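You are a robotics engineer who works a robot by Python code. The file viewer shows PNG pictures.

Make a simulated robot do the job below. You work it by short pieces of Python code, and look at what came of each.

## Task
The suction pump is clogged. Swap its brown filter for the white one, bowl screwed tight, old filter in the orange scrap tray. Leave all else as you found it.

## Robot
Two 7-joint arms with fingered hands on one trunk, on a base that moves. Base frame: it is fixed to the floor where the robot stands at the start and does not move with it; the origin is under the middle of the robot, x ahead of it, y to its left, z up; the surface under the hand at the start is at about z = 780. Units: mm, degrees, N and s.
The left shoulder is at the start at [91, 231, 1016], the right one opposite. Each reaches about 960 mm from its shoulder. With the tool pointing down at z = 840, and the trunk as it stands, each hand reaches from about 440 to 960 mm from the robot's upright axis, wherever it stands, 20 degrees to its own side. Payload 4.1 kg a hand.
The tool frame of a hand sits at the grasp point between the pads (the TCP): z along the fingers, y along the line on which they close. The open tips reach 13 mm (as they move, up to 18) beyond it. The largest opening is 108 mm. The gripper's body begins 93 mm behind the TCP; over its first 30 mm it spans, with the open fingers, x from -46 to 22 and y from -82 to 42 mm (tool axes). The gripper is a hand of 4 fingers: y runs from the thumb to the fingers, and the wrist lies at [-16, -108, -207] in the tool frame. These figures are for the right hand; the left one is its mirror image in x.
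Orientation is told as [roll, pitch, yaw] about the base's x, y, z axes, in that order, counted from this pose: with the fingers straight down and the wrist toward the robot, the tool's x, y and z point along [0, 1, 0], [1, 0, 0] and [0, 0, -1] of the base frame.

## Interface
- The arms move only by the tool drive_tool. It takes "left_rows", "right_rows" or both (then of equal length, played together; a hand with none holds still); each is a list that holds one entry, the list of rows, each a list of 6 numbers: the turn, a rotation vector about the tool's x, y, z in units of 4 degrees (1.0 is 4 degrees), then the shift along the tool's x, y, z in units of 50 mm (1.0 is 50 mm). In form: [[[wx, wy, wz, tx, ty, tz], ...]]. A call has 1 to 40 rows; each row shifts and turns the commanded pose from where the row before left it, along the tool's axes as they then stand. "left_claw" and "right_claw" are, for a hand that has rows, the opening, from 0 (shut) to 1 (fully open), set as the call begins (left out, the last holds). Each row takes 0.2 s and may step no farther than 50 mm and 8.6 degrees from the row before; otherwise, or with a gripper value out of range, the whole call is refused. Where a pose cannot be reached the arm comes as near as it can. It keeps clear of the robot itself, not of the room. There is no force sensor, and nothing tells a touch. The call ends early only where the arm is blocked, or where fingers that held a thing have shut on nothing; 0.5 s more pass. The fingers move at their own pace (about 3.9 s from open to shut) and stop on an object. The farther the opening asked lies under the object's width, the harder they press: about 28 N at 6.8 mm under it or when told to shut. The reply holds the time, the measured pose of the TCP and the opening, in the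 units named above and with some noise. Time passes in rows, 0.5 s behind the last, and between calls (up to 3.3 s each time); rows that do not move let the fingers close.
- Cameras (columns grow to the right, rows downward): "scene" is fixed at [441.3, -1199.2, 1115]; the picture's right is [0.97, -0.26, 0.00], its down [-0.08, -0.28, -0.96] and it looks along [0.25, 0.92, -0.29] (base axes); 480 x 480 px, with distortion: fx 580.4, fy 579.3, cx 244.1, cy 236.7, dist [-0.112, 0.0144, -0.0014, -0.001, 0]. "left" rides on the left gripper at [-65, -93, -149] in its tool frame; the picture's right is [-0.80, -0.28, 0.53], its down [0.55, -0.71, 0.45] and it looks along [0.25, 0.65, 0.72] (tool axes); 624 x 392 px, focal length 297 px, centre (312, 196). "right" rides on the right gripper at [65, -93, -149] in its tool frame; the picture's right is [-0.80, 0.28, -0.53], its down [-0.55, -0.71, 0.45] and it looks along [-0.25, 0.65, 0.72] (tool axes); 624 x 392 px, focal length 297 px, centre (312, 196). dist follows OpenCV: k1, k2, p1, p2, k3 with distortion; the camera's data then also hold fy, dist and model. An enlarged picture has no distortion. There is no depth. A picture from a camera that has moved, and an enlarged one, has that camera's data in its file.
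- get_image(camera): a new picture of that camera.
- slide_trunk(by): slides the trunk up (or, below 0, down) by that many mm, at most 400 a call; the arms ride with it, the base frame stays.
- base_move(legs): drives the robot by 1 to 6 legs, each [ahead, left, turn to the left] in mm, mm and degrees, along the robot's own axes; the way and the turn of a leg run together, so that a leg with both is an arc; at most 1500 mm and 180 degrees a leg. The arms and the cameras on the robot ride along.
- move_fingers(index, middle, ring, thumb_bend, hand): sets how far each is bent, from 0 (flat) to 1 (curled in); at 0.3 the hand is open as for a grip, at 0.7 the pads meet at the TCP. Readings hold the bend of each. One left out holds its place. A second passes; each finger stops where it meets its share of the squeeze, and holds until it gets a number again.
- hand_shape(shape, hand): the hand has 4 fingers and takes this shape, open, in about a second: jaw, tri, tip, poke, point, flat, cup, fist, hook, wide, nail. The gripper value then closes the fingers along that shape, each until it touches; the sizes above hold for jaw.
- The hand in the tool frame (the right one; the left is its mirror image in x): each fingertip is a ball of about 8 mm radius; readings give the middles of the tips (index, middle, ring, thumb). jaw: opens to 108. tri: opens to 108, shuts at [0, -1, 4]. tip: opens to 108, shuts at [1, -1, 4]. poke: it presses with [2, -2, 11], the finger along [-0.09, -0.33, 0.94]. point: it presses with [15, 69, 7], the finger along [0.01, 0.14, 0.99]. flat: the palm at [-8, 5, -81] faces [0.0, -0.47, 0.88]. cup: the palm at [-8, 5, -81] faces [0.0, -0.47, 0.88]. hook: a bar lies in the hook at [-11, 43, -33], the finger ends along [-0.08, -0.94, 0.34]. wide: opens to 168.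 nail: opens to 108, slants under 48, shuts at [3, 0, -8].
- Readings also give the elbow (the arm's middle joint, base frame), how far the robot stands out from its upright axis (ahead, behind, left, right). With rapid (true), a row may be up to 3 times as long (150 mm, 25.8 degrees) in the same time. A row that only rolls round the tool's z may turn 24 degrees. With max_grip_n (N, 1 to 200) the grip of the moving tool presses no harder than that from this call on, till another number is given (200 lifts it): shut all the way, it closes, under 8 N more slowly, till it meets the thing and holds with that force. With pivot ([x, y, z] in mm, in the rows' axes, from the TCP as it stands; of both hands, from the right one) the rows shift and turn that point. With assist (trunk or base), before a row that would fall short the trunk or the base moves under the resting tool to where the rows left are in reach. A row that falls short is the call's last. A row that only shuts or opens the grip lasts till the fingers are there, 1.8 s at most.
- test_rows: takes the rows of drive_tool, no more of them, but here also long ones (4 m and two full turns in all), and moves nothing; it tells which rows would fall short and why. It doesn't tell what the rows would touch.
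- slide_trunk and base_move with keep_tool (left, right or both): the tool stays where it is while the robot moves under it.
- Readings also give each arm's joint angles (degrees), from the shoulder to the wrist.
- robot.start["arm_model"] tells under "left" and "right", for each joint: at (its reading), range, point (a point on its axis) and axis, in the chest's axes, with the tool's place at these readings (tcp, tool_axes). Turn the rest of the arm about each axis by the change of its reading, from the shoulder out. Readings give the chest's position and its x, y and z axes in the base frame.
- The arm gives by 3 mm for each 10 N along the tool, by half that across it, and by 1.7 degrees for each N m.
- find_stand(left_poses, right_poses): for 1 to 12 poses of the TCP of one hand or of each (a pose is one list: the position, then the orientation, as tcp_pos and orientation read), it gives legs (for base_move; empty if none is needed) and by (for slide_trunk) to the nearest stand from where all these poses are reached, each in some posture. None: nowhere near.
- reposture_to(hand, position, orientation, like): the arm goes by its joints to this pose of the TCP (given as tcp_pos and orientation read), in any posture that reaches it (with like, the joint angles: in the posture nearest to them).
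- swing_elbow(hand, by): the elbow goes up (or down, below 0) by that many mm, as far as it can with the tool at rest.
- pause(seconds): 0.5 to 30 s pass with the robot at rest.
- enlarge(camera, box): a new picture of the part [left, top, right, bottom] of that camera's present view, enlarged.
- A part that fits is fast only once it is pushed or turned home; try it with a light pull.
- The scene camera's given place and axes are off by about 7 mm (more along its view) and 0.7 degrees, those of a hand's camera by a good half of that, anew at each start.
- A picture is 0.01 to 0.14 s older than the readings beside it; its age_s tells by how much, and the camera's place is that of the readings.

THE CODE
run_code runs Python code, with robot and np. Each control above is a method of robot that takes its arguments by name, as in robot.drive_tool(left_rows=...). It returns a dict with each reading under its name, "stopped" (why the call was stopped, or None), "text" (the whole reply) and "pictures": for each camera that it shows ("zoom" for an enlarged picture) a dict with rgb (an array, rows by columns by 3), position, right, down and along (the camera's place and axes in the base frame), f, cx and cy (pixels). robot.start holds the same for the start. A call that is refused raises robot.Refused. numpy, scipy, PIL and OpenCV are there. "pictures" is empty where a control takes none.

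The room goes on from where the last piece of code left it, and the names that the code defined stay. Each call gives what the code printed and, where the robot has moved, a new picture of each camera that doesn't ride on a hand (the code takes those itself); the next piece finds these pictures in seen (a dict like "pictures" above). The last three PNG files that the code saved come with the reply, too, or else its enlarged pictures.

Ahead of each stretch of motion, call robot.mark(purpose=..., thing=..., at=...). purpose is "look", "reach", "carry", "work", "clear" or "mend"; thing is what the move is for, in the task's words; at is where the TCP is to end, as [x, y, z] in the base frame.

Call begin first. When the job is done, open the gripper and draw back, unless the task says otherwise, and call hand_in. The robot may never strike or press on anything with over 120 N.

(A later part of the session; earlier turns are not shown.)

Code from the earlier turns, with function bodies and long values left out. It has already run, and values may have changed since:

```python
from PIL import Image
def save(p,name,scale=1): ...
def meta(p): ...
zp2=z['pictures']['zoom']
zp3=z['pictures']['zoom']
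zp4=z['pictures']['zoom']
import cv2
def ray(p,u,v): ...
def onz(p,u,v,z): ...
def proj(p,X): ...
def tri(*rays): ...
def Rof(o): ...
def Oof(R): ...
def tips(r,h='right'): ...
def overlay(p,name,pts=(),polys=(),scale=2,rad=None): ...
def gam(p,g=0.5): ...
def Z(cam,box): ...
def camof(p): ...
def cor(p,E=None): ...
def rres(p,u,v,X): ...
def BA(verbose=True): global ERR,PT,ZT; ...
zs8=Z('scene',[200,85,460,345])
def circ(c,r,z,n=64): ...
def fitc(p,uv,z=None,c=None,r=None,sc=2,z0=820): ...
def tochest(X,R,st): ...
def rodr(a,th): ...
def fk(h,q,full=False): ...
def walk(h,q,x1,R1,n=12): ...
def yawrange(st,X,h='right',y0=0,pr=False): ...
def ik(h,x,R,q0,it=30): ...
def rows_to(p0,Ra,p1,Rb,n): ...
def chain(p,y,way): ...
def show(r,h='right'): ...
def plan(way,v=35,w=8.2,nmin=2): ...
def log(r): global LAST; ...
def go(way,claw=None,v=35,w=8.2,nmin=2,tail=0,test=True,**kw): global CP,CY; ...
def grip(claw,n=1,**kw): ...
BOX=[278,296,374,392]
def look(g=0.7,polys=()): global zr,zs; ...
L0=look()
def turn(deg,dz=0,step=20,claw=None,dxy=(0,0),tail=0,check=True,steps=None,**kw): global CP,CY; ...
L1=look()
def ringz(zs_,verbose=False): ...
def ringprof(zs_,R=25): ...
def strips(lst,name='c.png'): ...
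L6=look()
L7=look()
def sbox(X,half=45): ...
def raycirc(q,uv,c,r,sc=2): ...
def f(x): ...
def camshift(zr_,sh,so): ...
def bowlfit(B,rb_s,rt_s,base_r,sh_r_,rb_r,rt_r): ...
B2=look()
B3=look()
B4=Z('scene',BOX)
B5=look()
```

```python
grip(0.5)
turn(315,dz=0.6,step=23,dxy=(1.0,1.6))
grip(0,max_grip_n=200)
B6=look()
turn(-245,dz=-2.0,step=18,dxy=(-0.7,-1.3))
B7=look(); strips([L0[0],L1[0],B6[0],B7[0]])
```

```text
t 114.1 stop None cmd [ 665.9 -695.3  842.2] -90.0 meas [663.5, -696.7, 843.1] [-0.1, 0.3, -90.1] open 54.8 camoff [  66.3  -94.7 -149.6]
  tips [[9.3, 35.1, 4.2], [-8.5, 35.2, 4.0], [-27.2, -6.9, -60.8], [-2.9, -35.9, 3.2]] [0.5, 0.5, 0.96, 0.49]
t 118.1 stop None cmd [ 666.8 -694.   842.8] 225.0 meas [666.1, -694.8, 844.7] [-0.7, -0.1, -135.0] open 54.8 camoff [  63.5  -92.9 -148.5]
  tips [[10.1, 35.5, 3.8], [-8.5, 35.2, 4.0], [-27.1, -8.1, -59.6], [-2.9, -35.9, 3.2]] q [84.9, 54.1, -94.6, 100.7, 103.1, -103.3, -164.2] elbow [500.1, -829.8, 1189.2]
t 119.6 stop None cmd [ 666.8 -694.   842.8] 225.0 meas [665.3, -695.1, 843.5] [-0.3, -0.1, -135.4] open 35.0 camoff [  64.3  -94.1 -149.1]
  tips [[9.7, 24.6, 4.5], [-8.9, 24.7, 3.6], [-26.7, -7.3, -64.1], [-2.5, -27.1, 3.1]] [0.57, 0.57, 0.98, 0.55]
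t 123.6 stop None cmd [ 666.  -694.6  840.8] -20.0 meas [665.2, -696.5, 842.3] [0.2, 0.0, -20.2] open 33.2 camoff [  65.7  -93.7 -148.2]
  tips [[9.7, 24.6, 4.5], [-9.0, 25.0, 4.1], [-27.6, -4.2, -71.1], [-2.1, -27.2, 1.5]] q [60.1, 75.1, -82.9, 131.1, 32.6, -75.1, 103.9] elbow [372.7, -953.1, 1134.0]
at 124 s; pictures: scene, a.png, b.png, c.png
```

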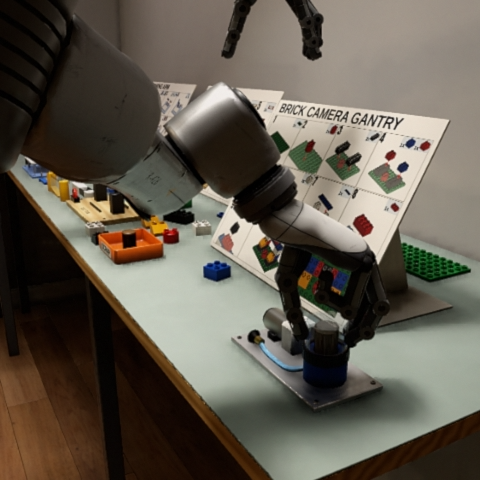

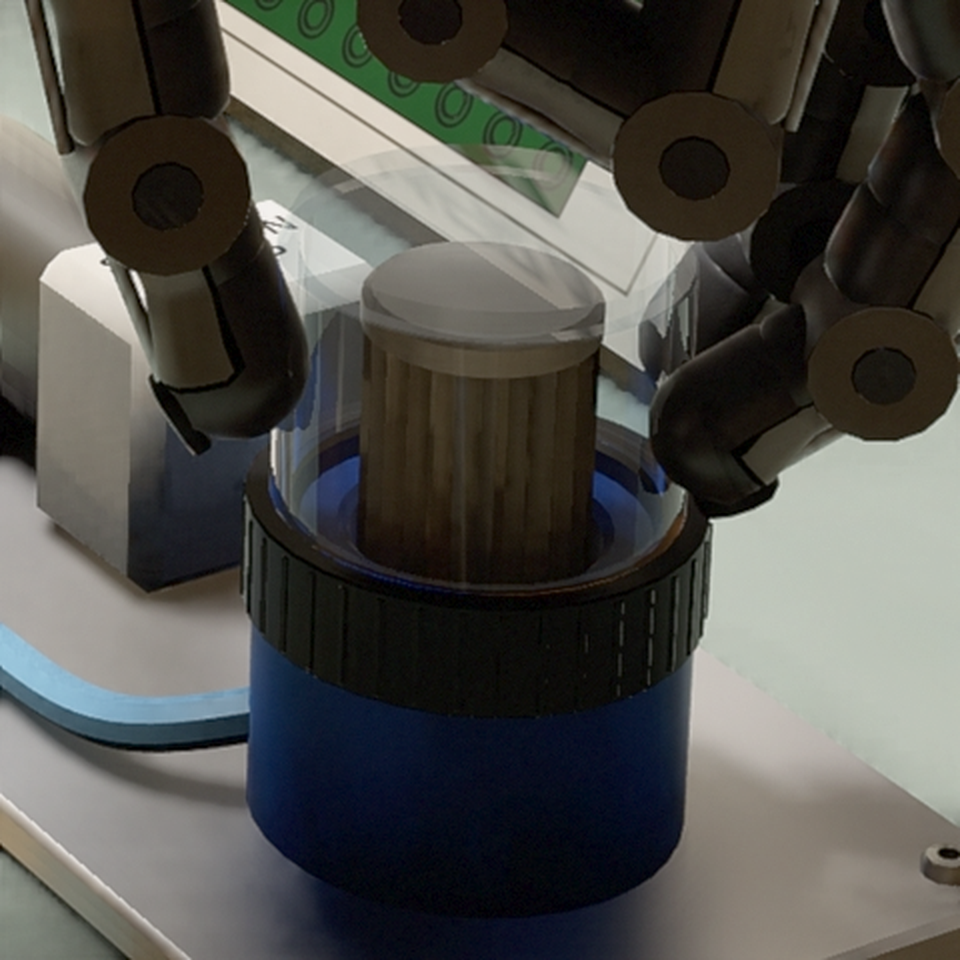

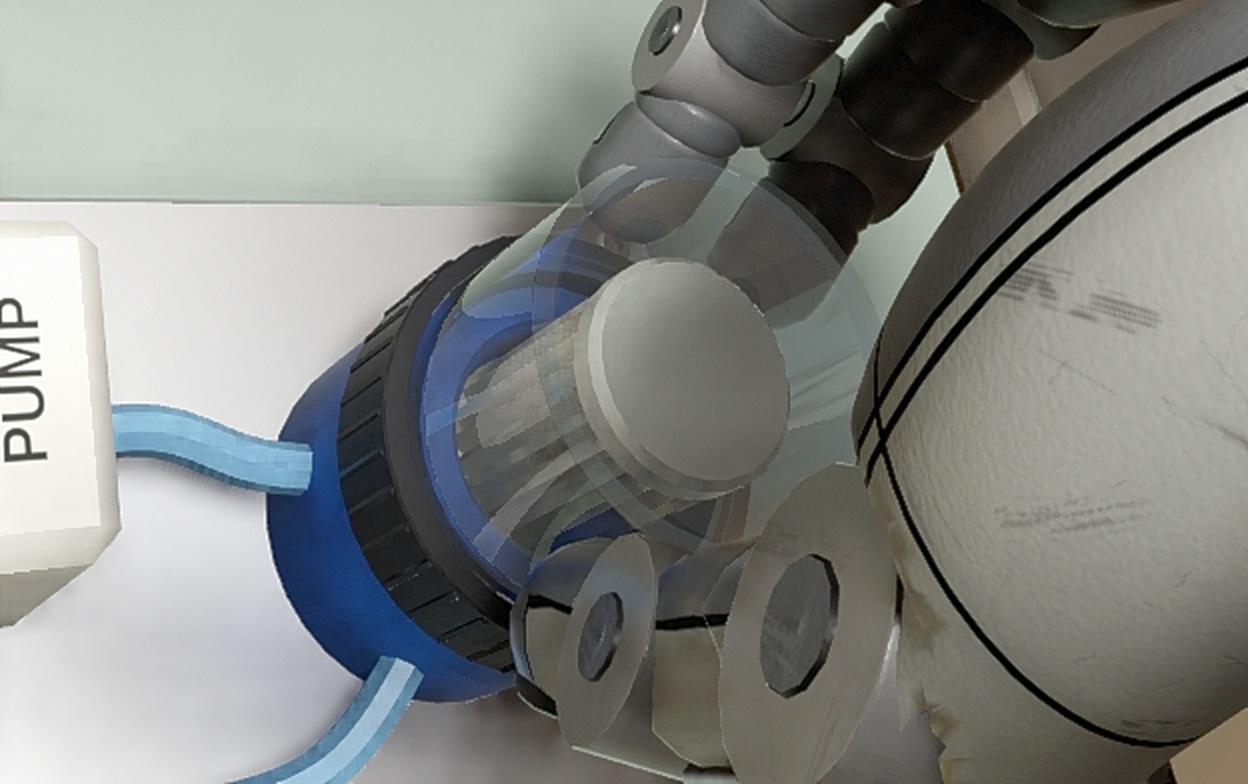

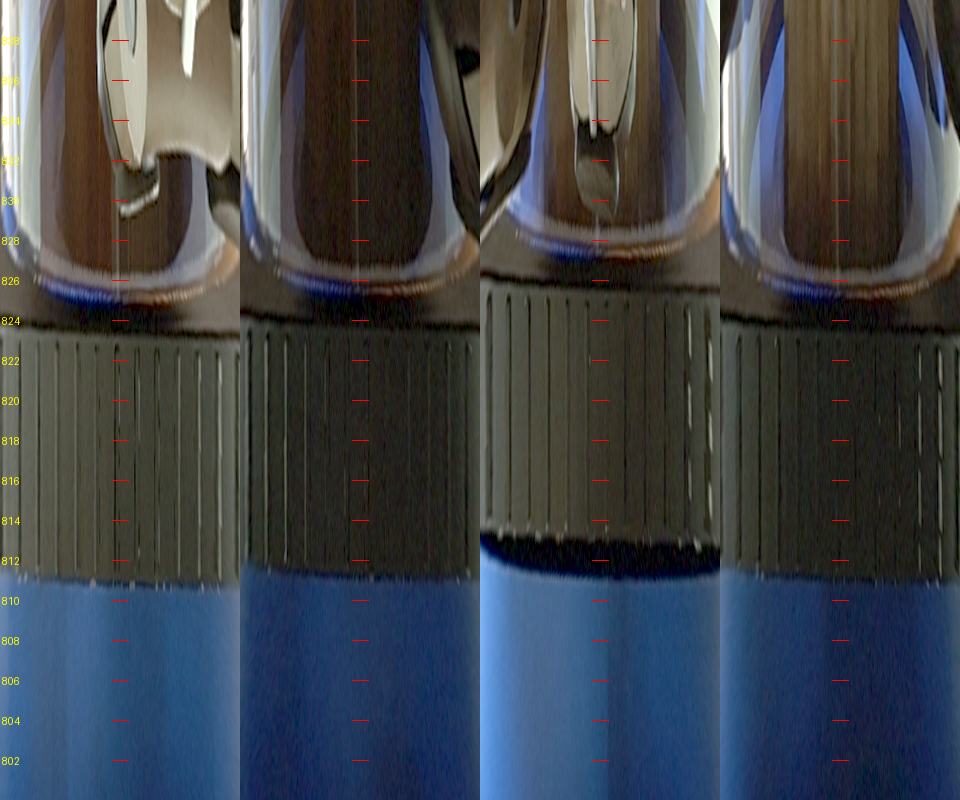

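```python
def ribphase(zs_):
    A=ringprof(zs_).mean(2)[int((840-821)*20):int((840-813)*20)].mean(0); A=A-cv2.blur(A[None].astype(np.float32),(9,1))[0]
    E=np.abs(A)[20:220]; E=np.minimum(E,np.percentile(E,95)); z=(E*np.exp(2j*np.pi*np.arange(20,220)/20)).sum()
    return round(float(np.angle(z)/2/np.pi*10%10),1)
print([(ringz(z_),ribphase(z_)) for z_ in (zp2,L0[0],L1[0],B7[0])])
turn(-33,dz=-0.3,step=5.5)
B8=look(); print(ringz(B8[0]),ribphase(B8[0])); strips([L0[0],L1[0],B7[0],B8[0]])
```

```text
[(810.7, 8.7), (810.75, 8.6), (811.1, 3.0), (810.95, 9.3)]
t 125.3 stop None cmd [ 666.1 -694.8  840.5] -53.0 meas [664.9, -696.8, 842.3] [-0.2, 0.1, -52.5] open 33.0 camoff [  66.4  -94.2 -149.4]
  tips [[11.1, 25.3, 4.6], [-8.7, 24.2, 3.7], [-27.6, -4.2, -71.1], [-2.1, -27.2, 1.5]] q [62.6, 65.6, -79.9, 128.1, 44.7, -100.1, 130.3] elbow [420.6, -916.0, 1110.6]
810.7 0.4
at 125 s; pictures: scene, a.png, b.png, c.png
```

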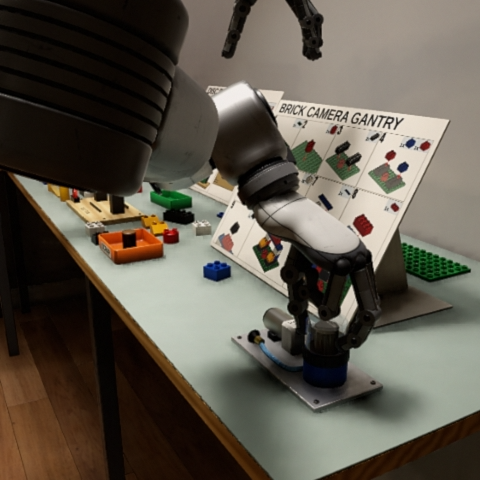

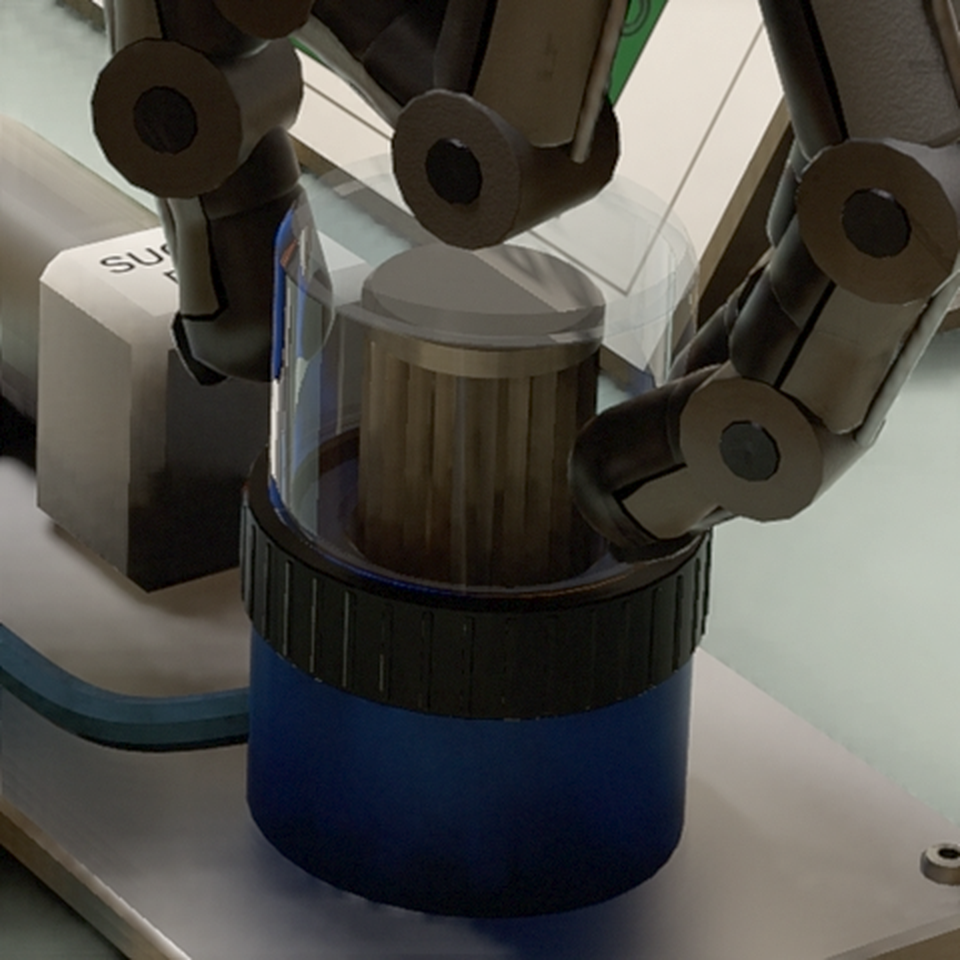

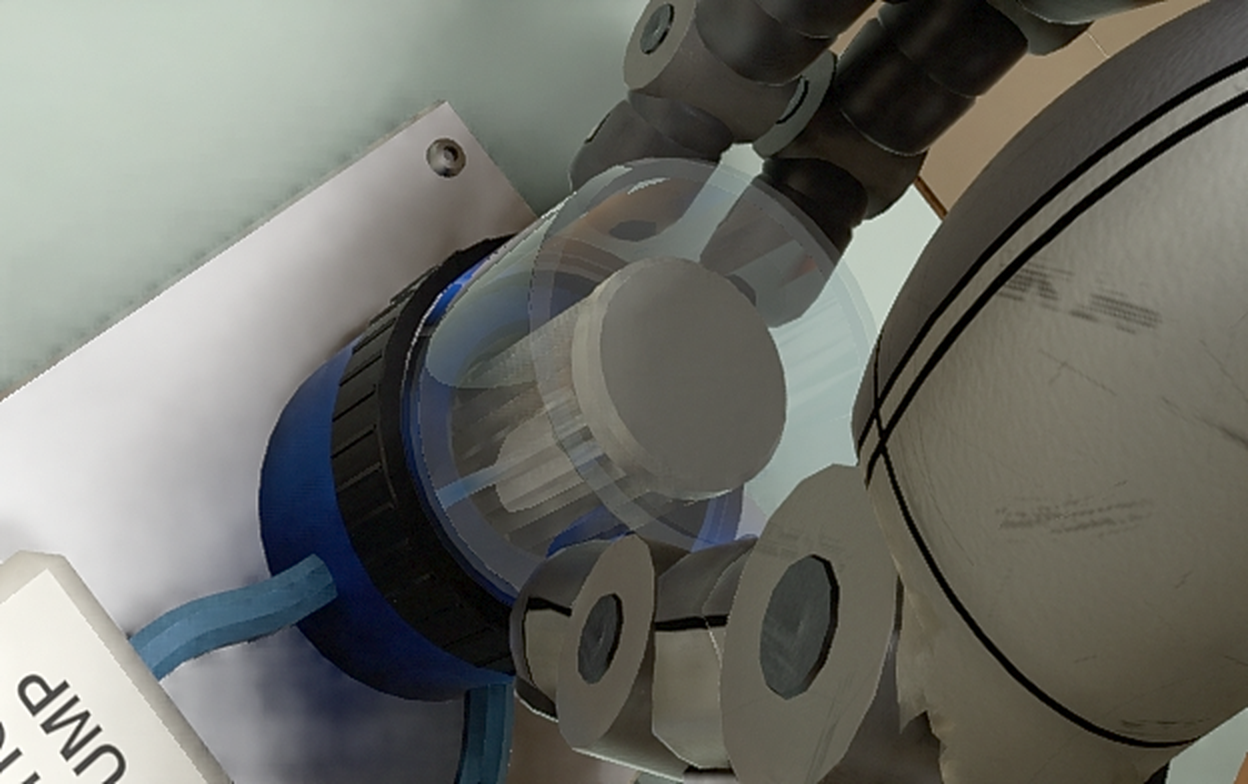

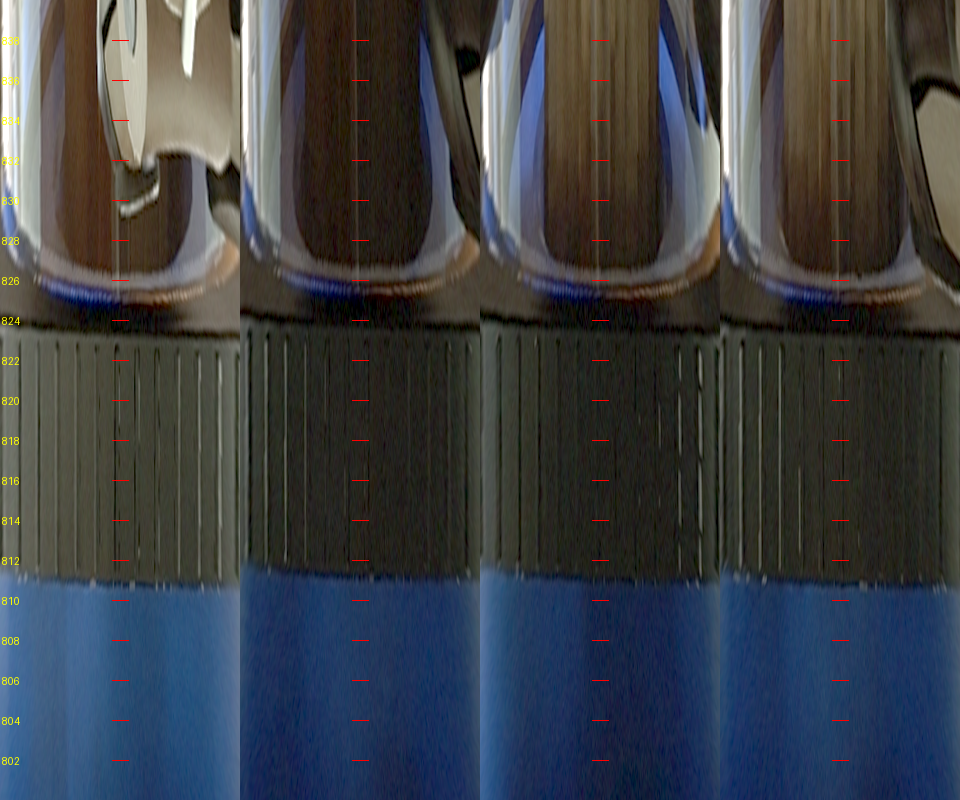

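```python
turn(-7,dz=0,step=3.5)
B9=look(); print(ringz(B9[0]),ribphase(B9[0])); strips([L0[0],B7[0],B8[0],B9[0]])
```

```text
t 126.2 stop None cmd [ 666.2 -694.8  840.5] -60.0 meas [664.5, -697.8, 842.4] [-0.2, 0.0, -59.1] open 32.5 camoff [  65.8  -94.  -148.3]
  tips [[11.1, 25.3, 4.6], [-8.3, 24.4, 4.0], [-27.6, -4.2, -71.1], [-1.8, -26.8, 2.7]] q [62.9, 64.0, -79.1, 126.7, 48.0, -103.7, 135.7] elbow [430.4, -907.7, 1107.9]
810.75 0.5
at 126 s; pictures: scene, a.png, b.png, c.png
```

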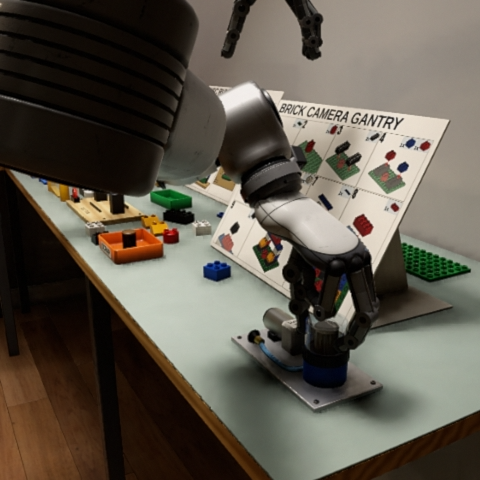

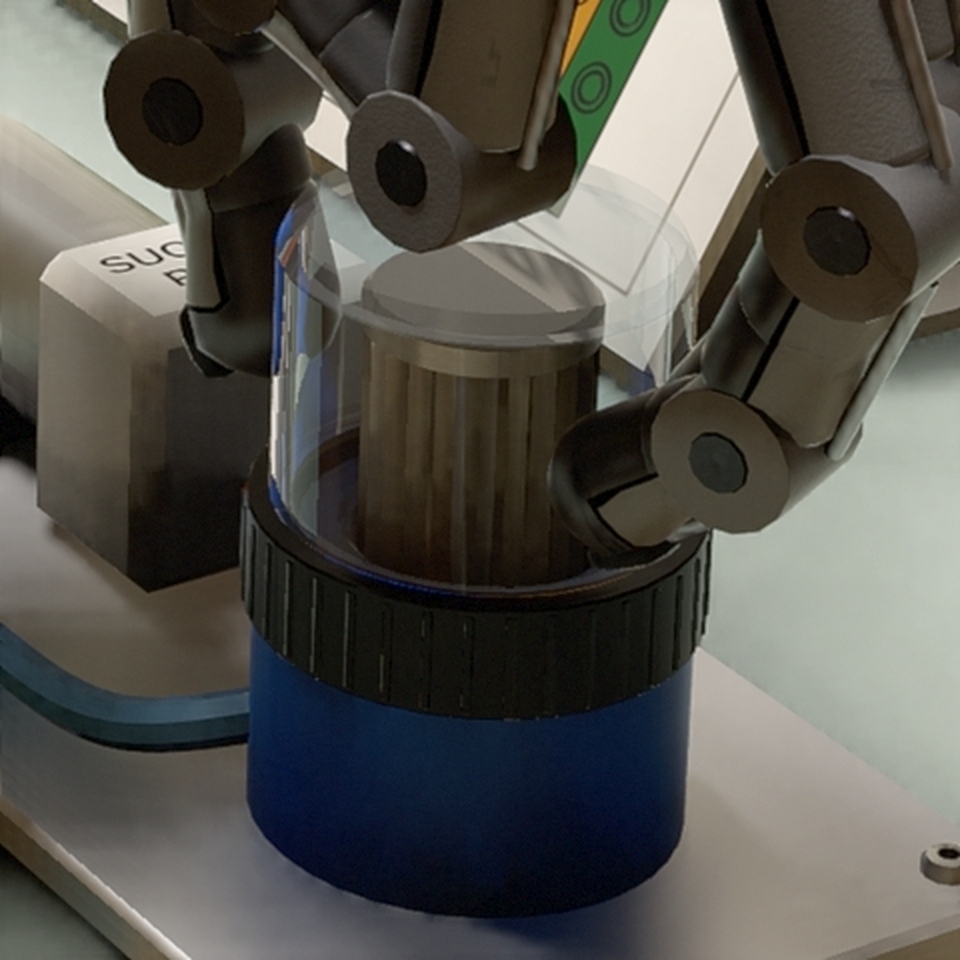

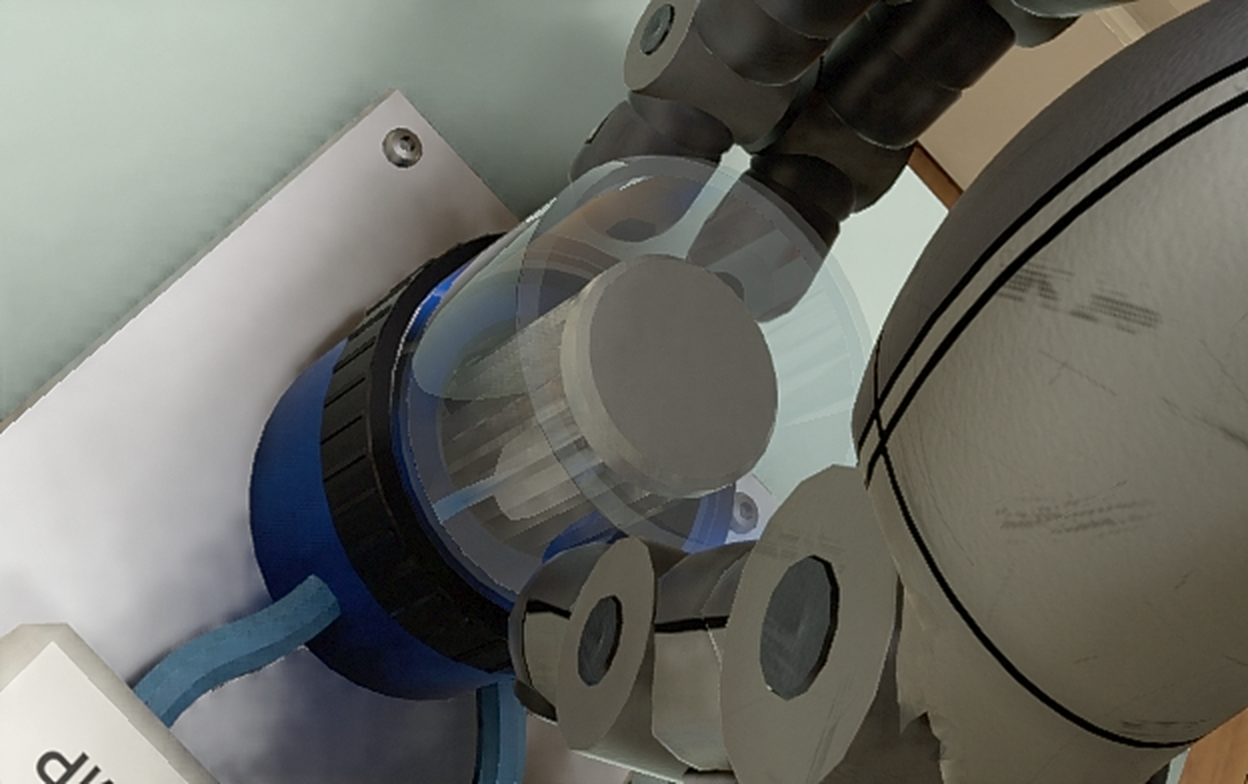

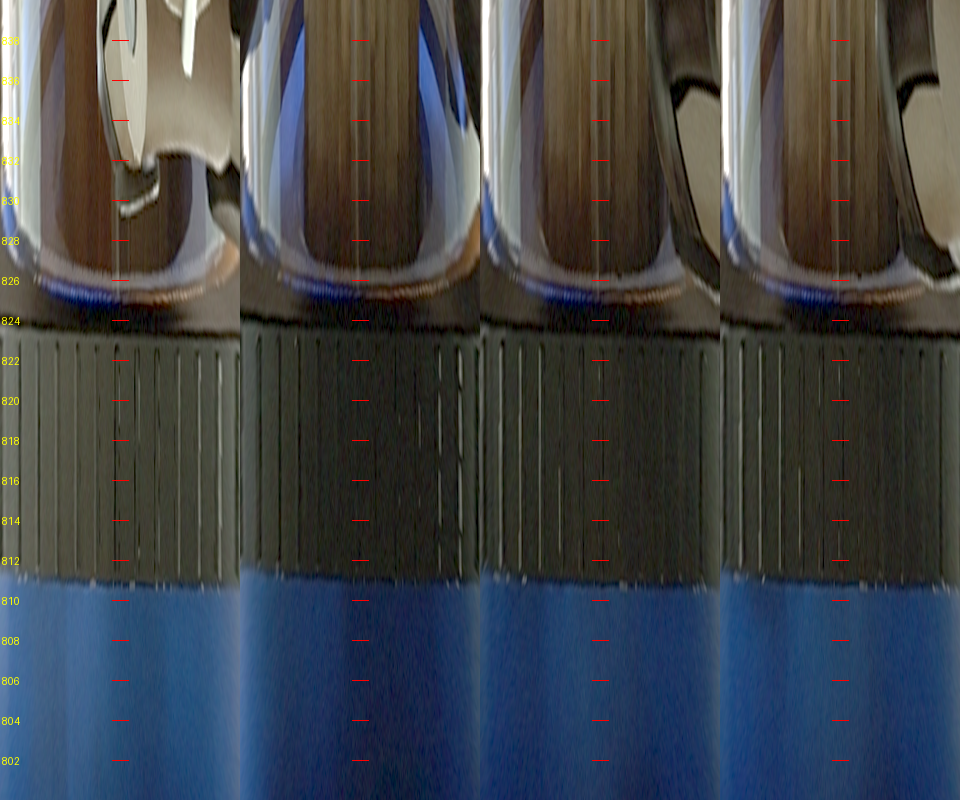

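```python
robot.mark(purpose='clear',thing='bowl, screwed tight',at=[585,-670,940])
grip(0.55)
go([[666.2,-694.8,872,-60],[645,-688,912,-52],[585,-670,940,-35]],v=[15,25,30],claw=1.0)
E1=Z('scene',BOX); print(ringz(E1),ribphase(E1)); save(gam(E1,0.7),'a.png',2)
E2=Z('scene',[85,195,185,295])
Image.fromarray(np.concatenate([zp4['rgb'],E2['rgb']],1).astype(np.uint8)).save('b.png')
E3=Z('scene',[200,85,460,345]);E4=Z('scene',[195,240,275,320])
Image.fromarray(np.concatenate([np.concatenate([zs8['rgb'],E3['rgb']],1),np.concatenate([zp3['rgb'],E4['rgb']],1)],0).astype(np.uint8)).save('c.png')
```

```text
t 127.9 stop None cmd [ 666.2 -694.8  840.5] -60.0 meas [666.8, -696.6, 841.5] [-0.2, 0.2, -60.1] open 59.3 camoff [  63.7  -94.7 -149. ]
  tips [[10.1, 36.6, 4.0], [-8.9, 36.7, 3.9], [-27.1, -8.4, -59.4], [-3.8, -38.6, 2.5]] [0.48, 0.48, 0.95, 0.48]
Traceback (most recent call last):
  File "code46", line 4, in <module>
    go([[666.2,-694.8,872,-60],[645,-688,912,-52],[585,-670,940,-35]],v=[15,25,30],claw=1.0)
    ~~^^^^^^^^^^^^^^^^^^^^^^^^^^^^^^^^^^^^^^^^^^^^^^^^^^^^^^^^^^^^^^^^^^^^^^^^^^^^^^^^^^^^^^
  File "code15", line 27, in go
    assert t.startswith('every row'),t
           ~~~~~~~~~~~~^^^^^^^^^^^^^
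AssertionError: right hand would fall short: row 7 (row 7: joint 4, 6 at its end (1 is at the shoulder); short by 21.0 mm and 5.0 degrees; another posture of the arm reaches the last pose; with assist the robot looks for a place from which the rows are in reach)
right fingertips at the last pose, as now bent (base frame): [[620.0, -684.0, 938.0], [610.0, -700.0, 938.0], [563.0, -689.0, 1002.0], [551.0, -652.0, 939.0]]
at 128 s; pictures: scene
```

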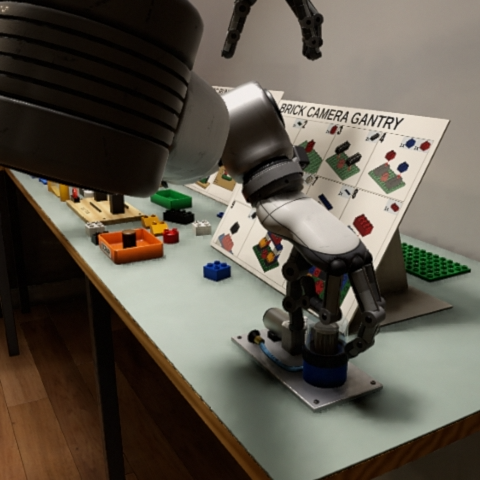

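```python
for way in ([[666.2,-694.8,872,-58],[660,-694,920,-42],[640,-692,975,-15]],[[666.2,-694.8,872,-58],[664,-695,920,-40],[660,-695,970,-10]],[[666.2,-694.8,872,-60],[666,-695,920,-60],[666,-695,960,-60]]):
    t=robot.test_rows(right_rows=[plan(way,v=[15,25,30])[0]])['text']; print(t[:120])
    if t.startswith('every row'): break
robot.mark(purpose='clear',thing='bowl, screwed tight',at=way[-1][:3])
go(way,v=[15,25,30],claw=1.0)
E1=Z('scene',BOX); print(ringz(E1),ribphase(E1)); save(gam(E1,0.7),'a.png',2)
E2=Z('scene',[85,195,185,295])
Image.fromarray(np.concatenate([zp4['rgb'],E2['rgb']],1).astype(np.uint8)).save('b.png')
E3=Z('scene',[200,85,460,345]);E4=Z('scene',[195,240,275,320])
Image.fromarray(np.concatenate([np.concatenate([zs8['rgb'],E3['rgb']],1),np.concatenate([zp3['rgb'],E4['rgb']],1)],0).astype(np.uint8)).save('c.png')
```

```text
every row is in reach
right fingertips at the last pose, as now bent (base frame): [[678.0, -693.0, 973.0], [673.0, -712
t 130.2 stop None cmd [ 640. -692.  975.] -15.0 meas [639.5, -695.3, 978.0] [-0.2, 0.1, -15.0] open 106.4 camoff [  66.4  -93.8 -150.9]
810.65 0.6
at 130 s; pictures: scene, a.png, b.png, c.png
```

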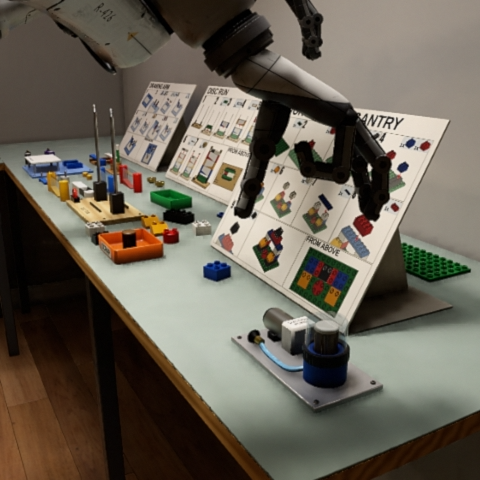

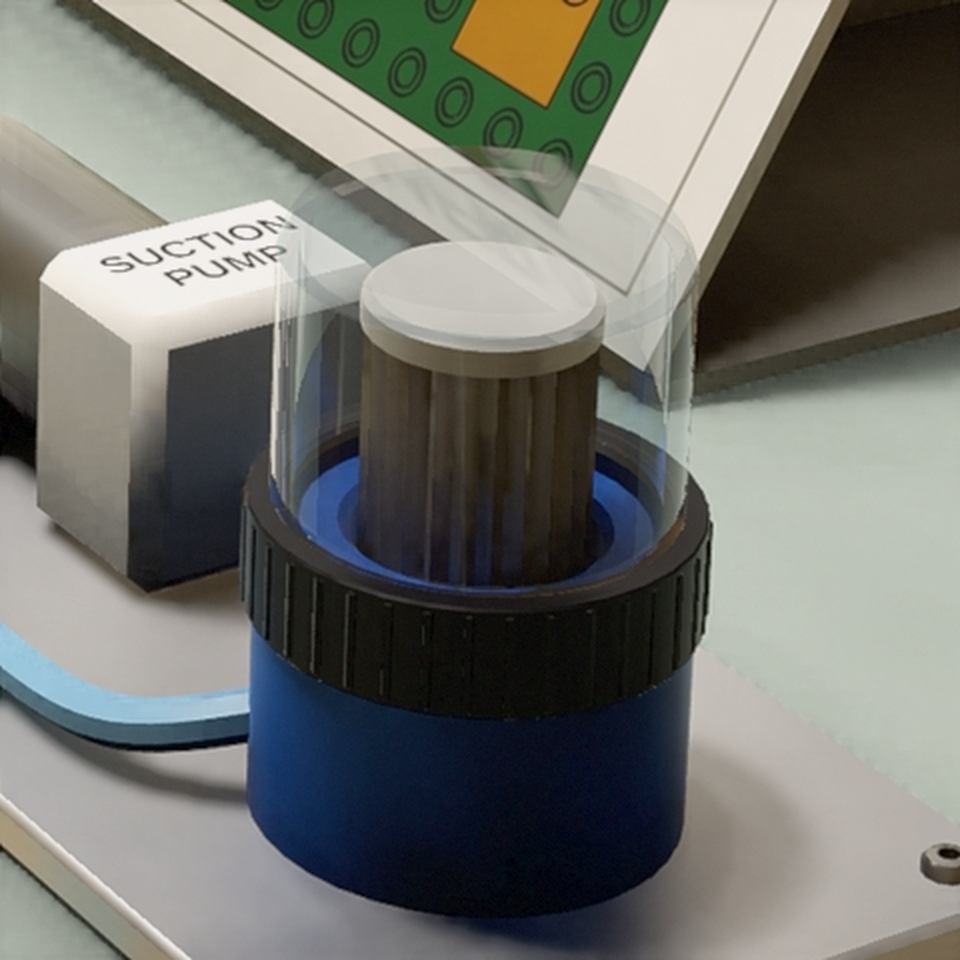

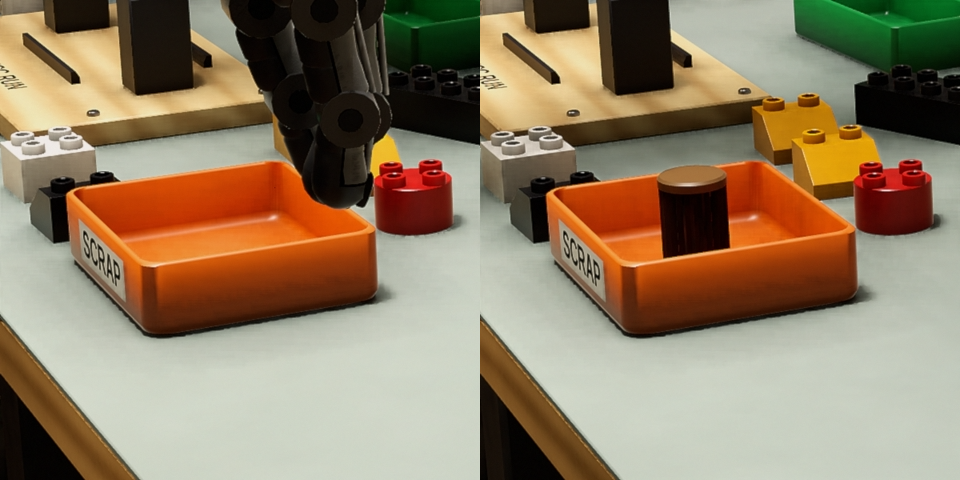

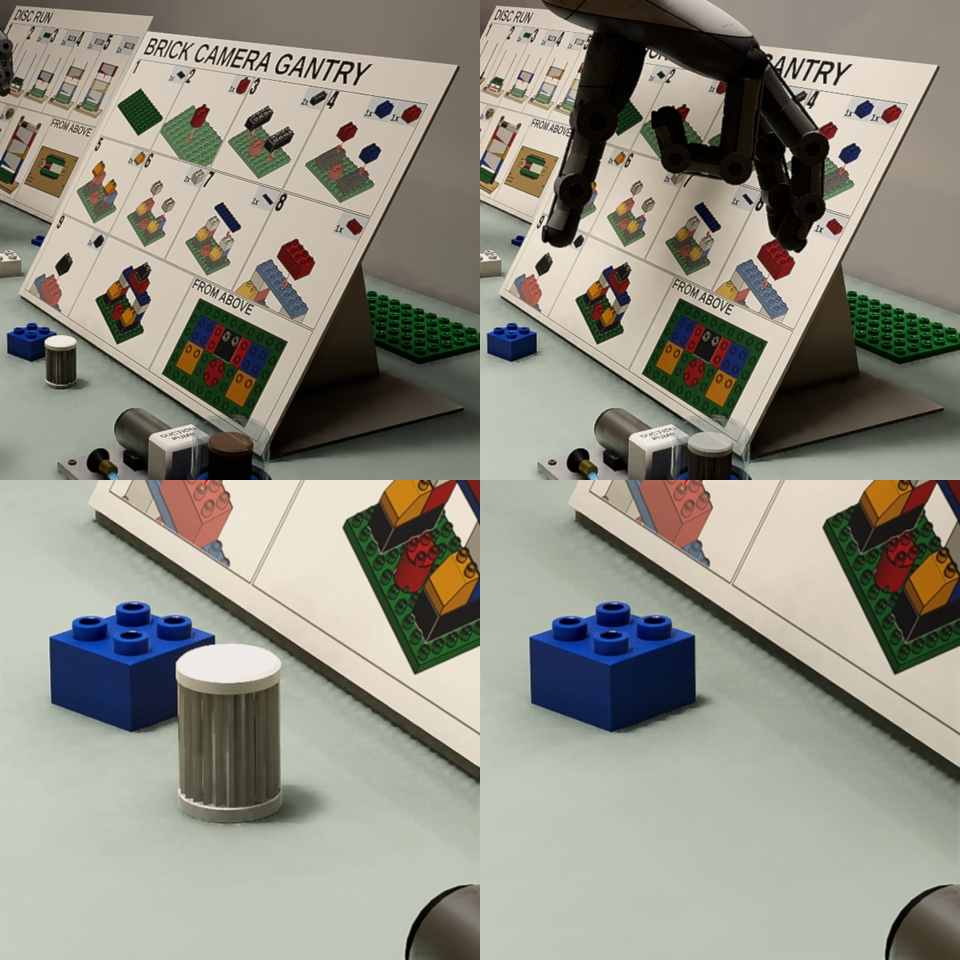

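Request:
hand_in()

```text
Handed in.
```

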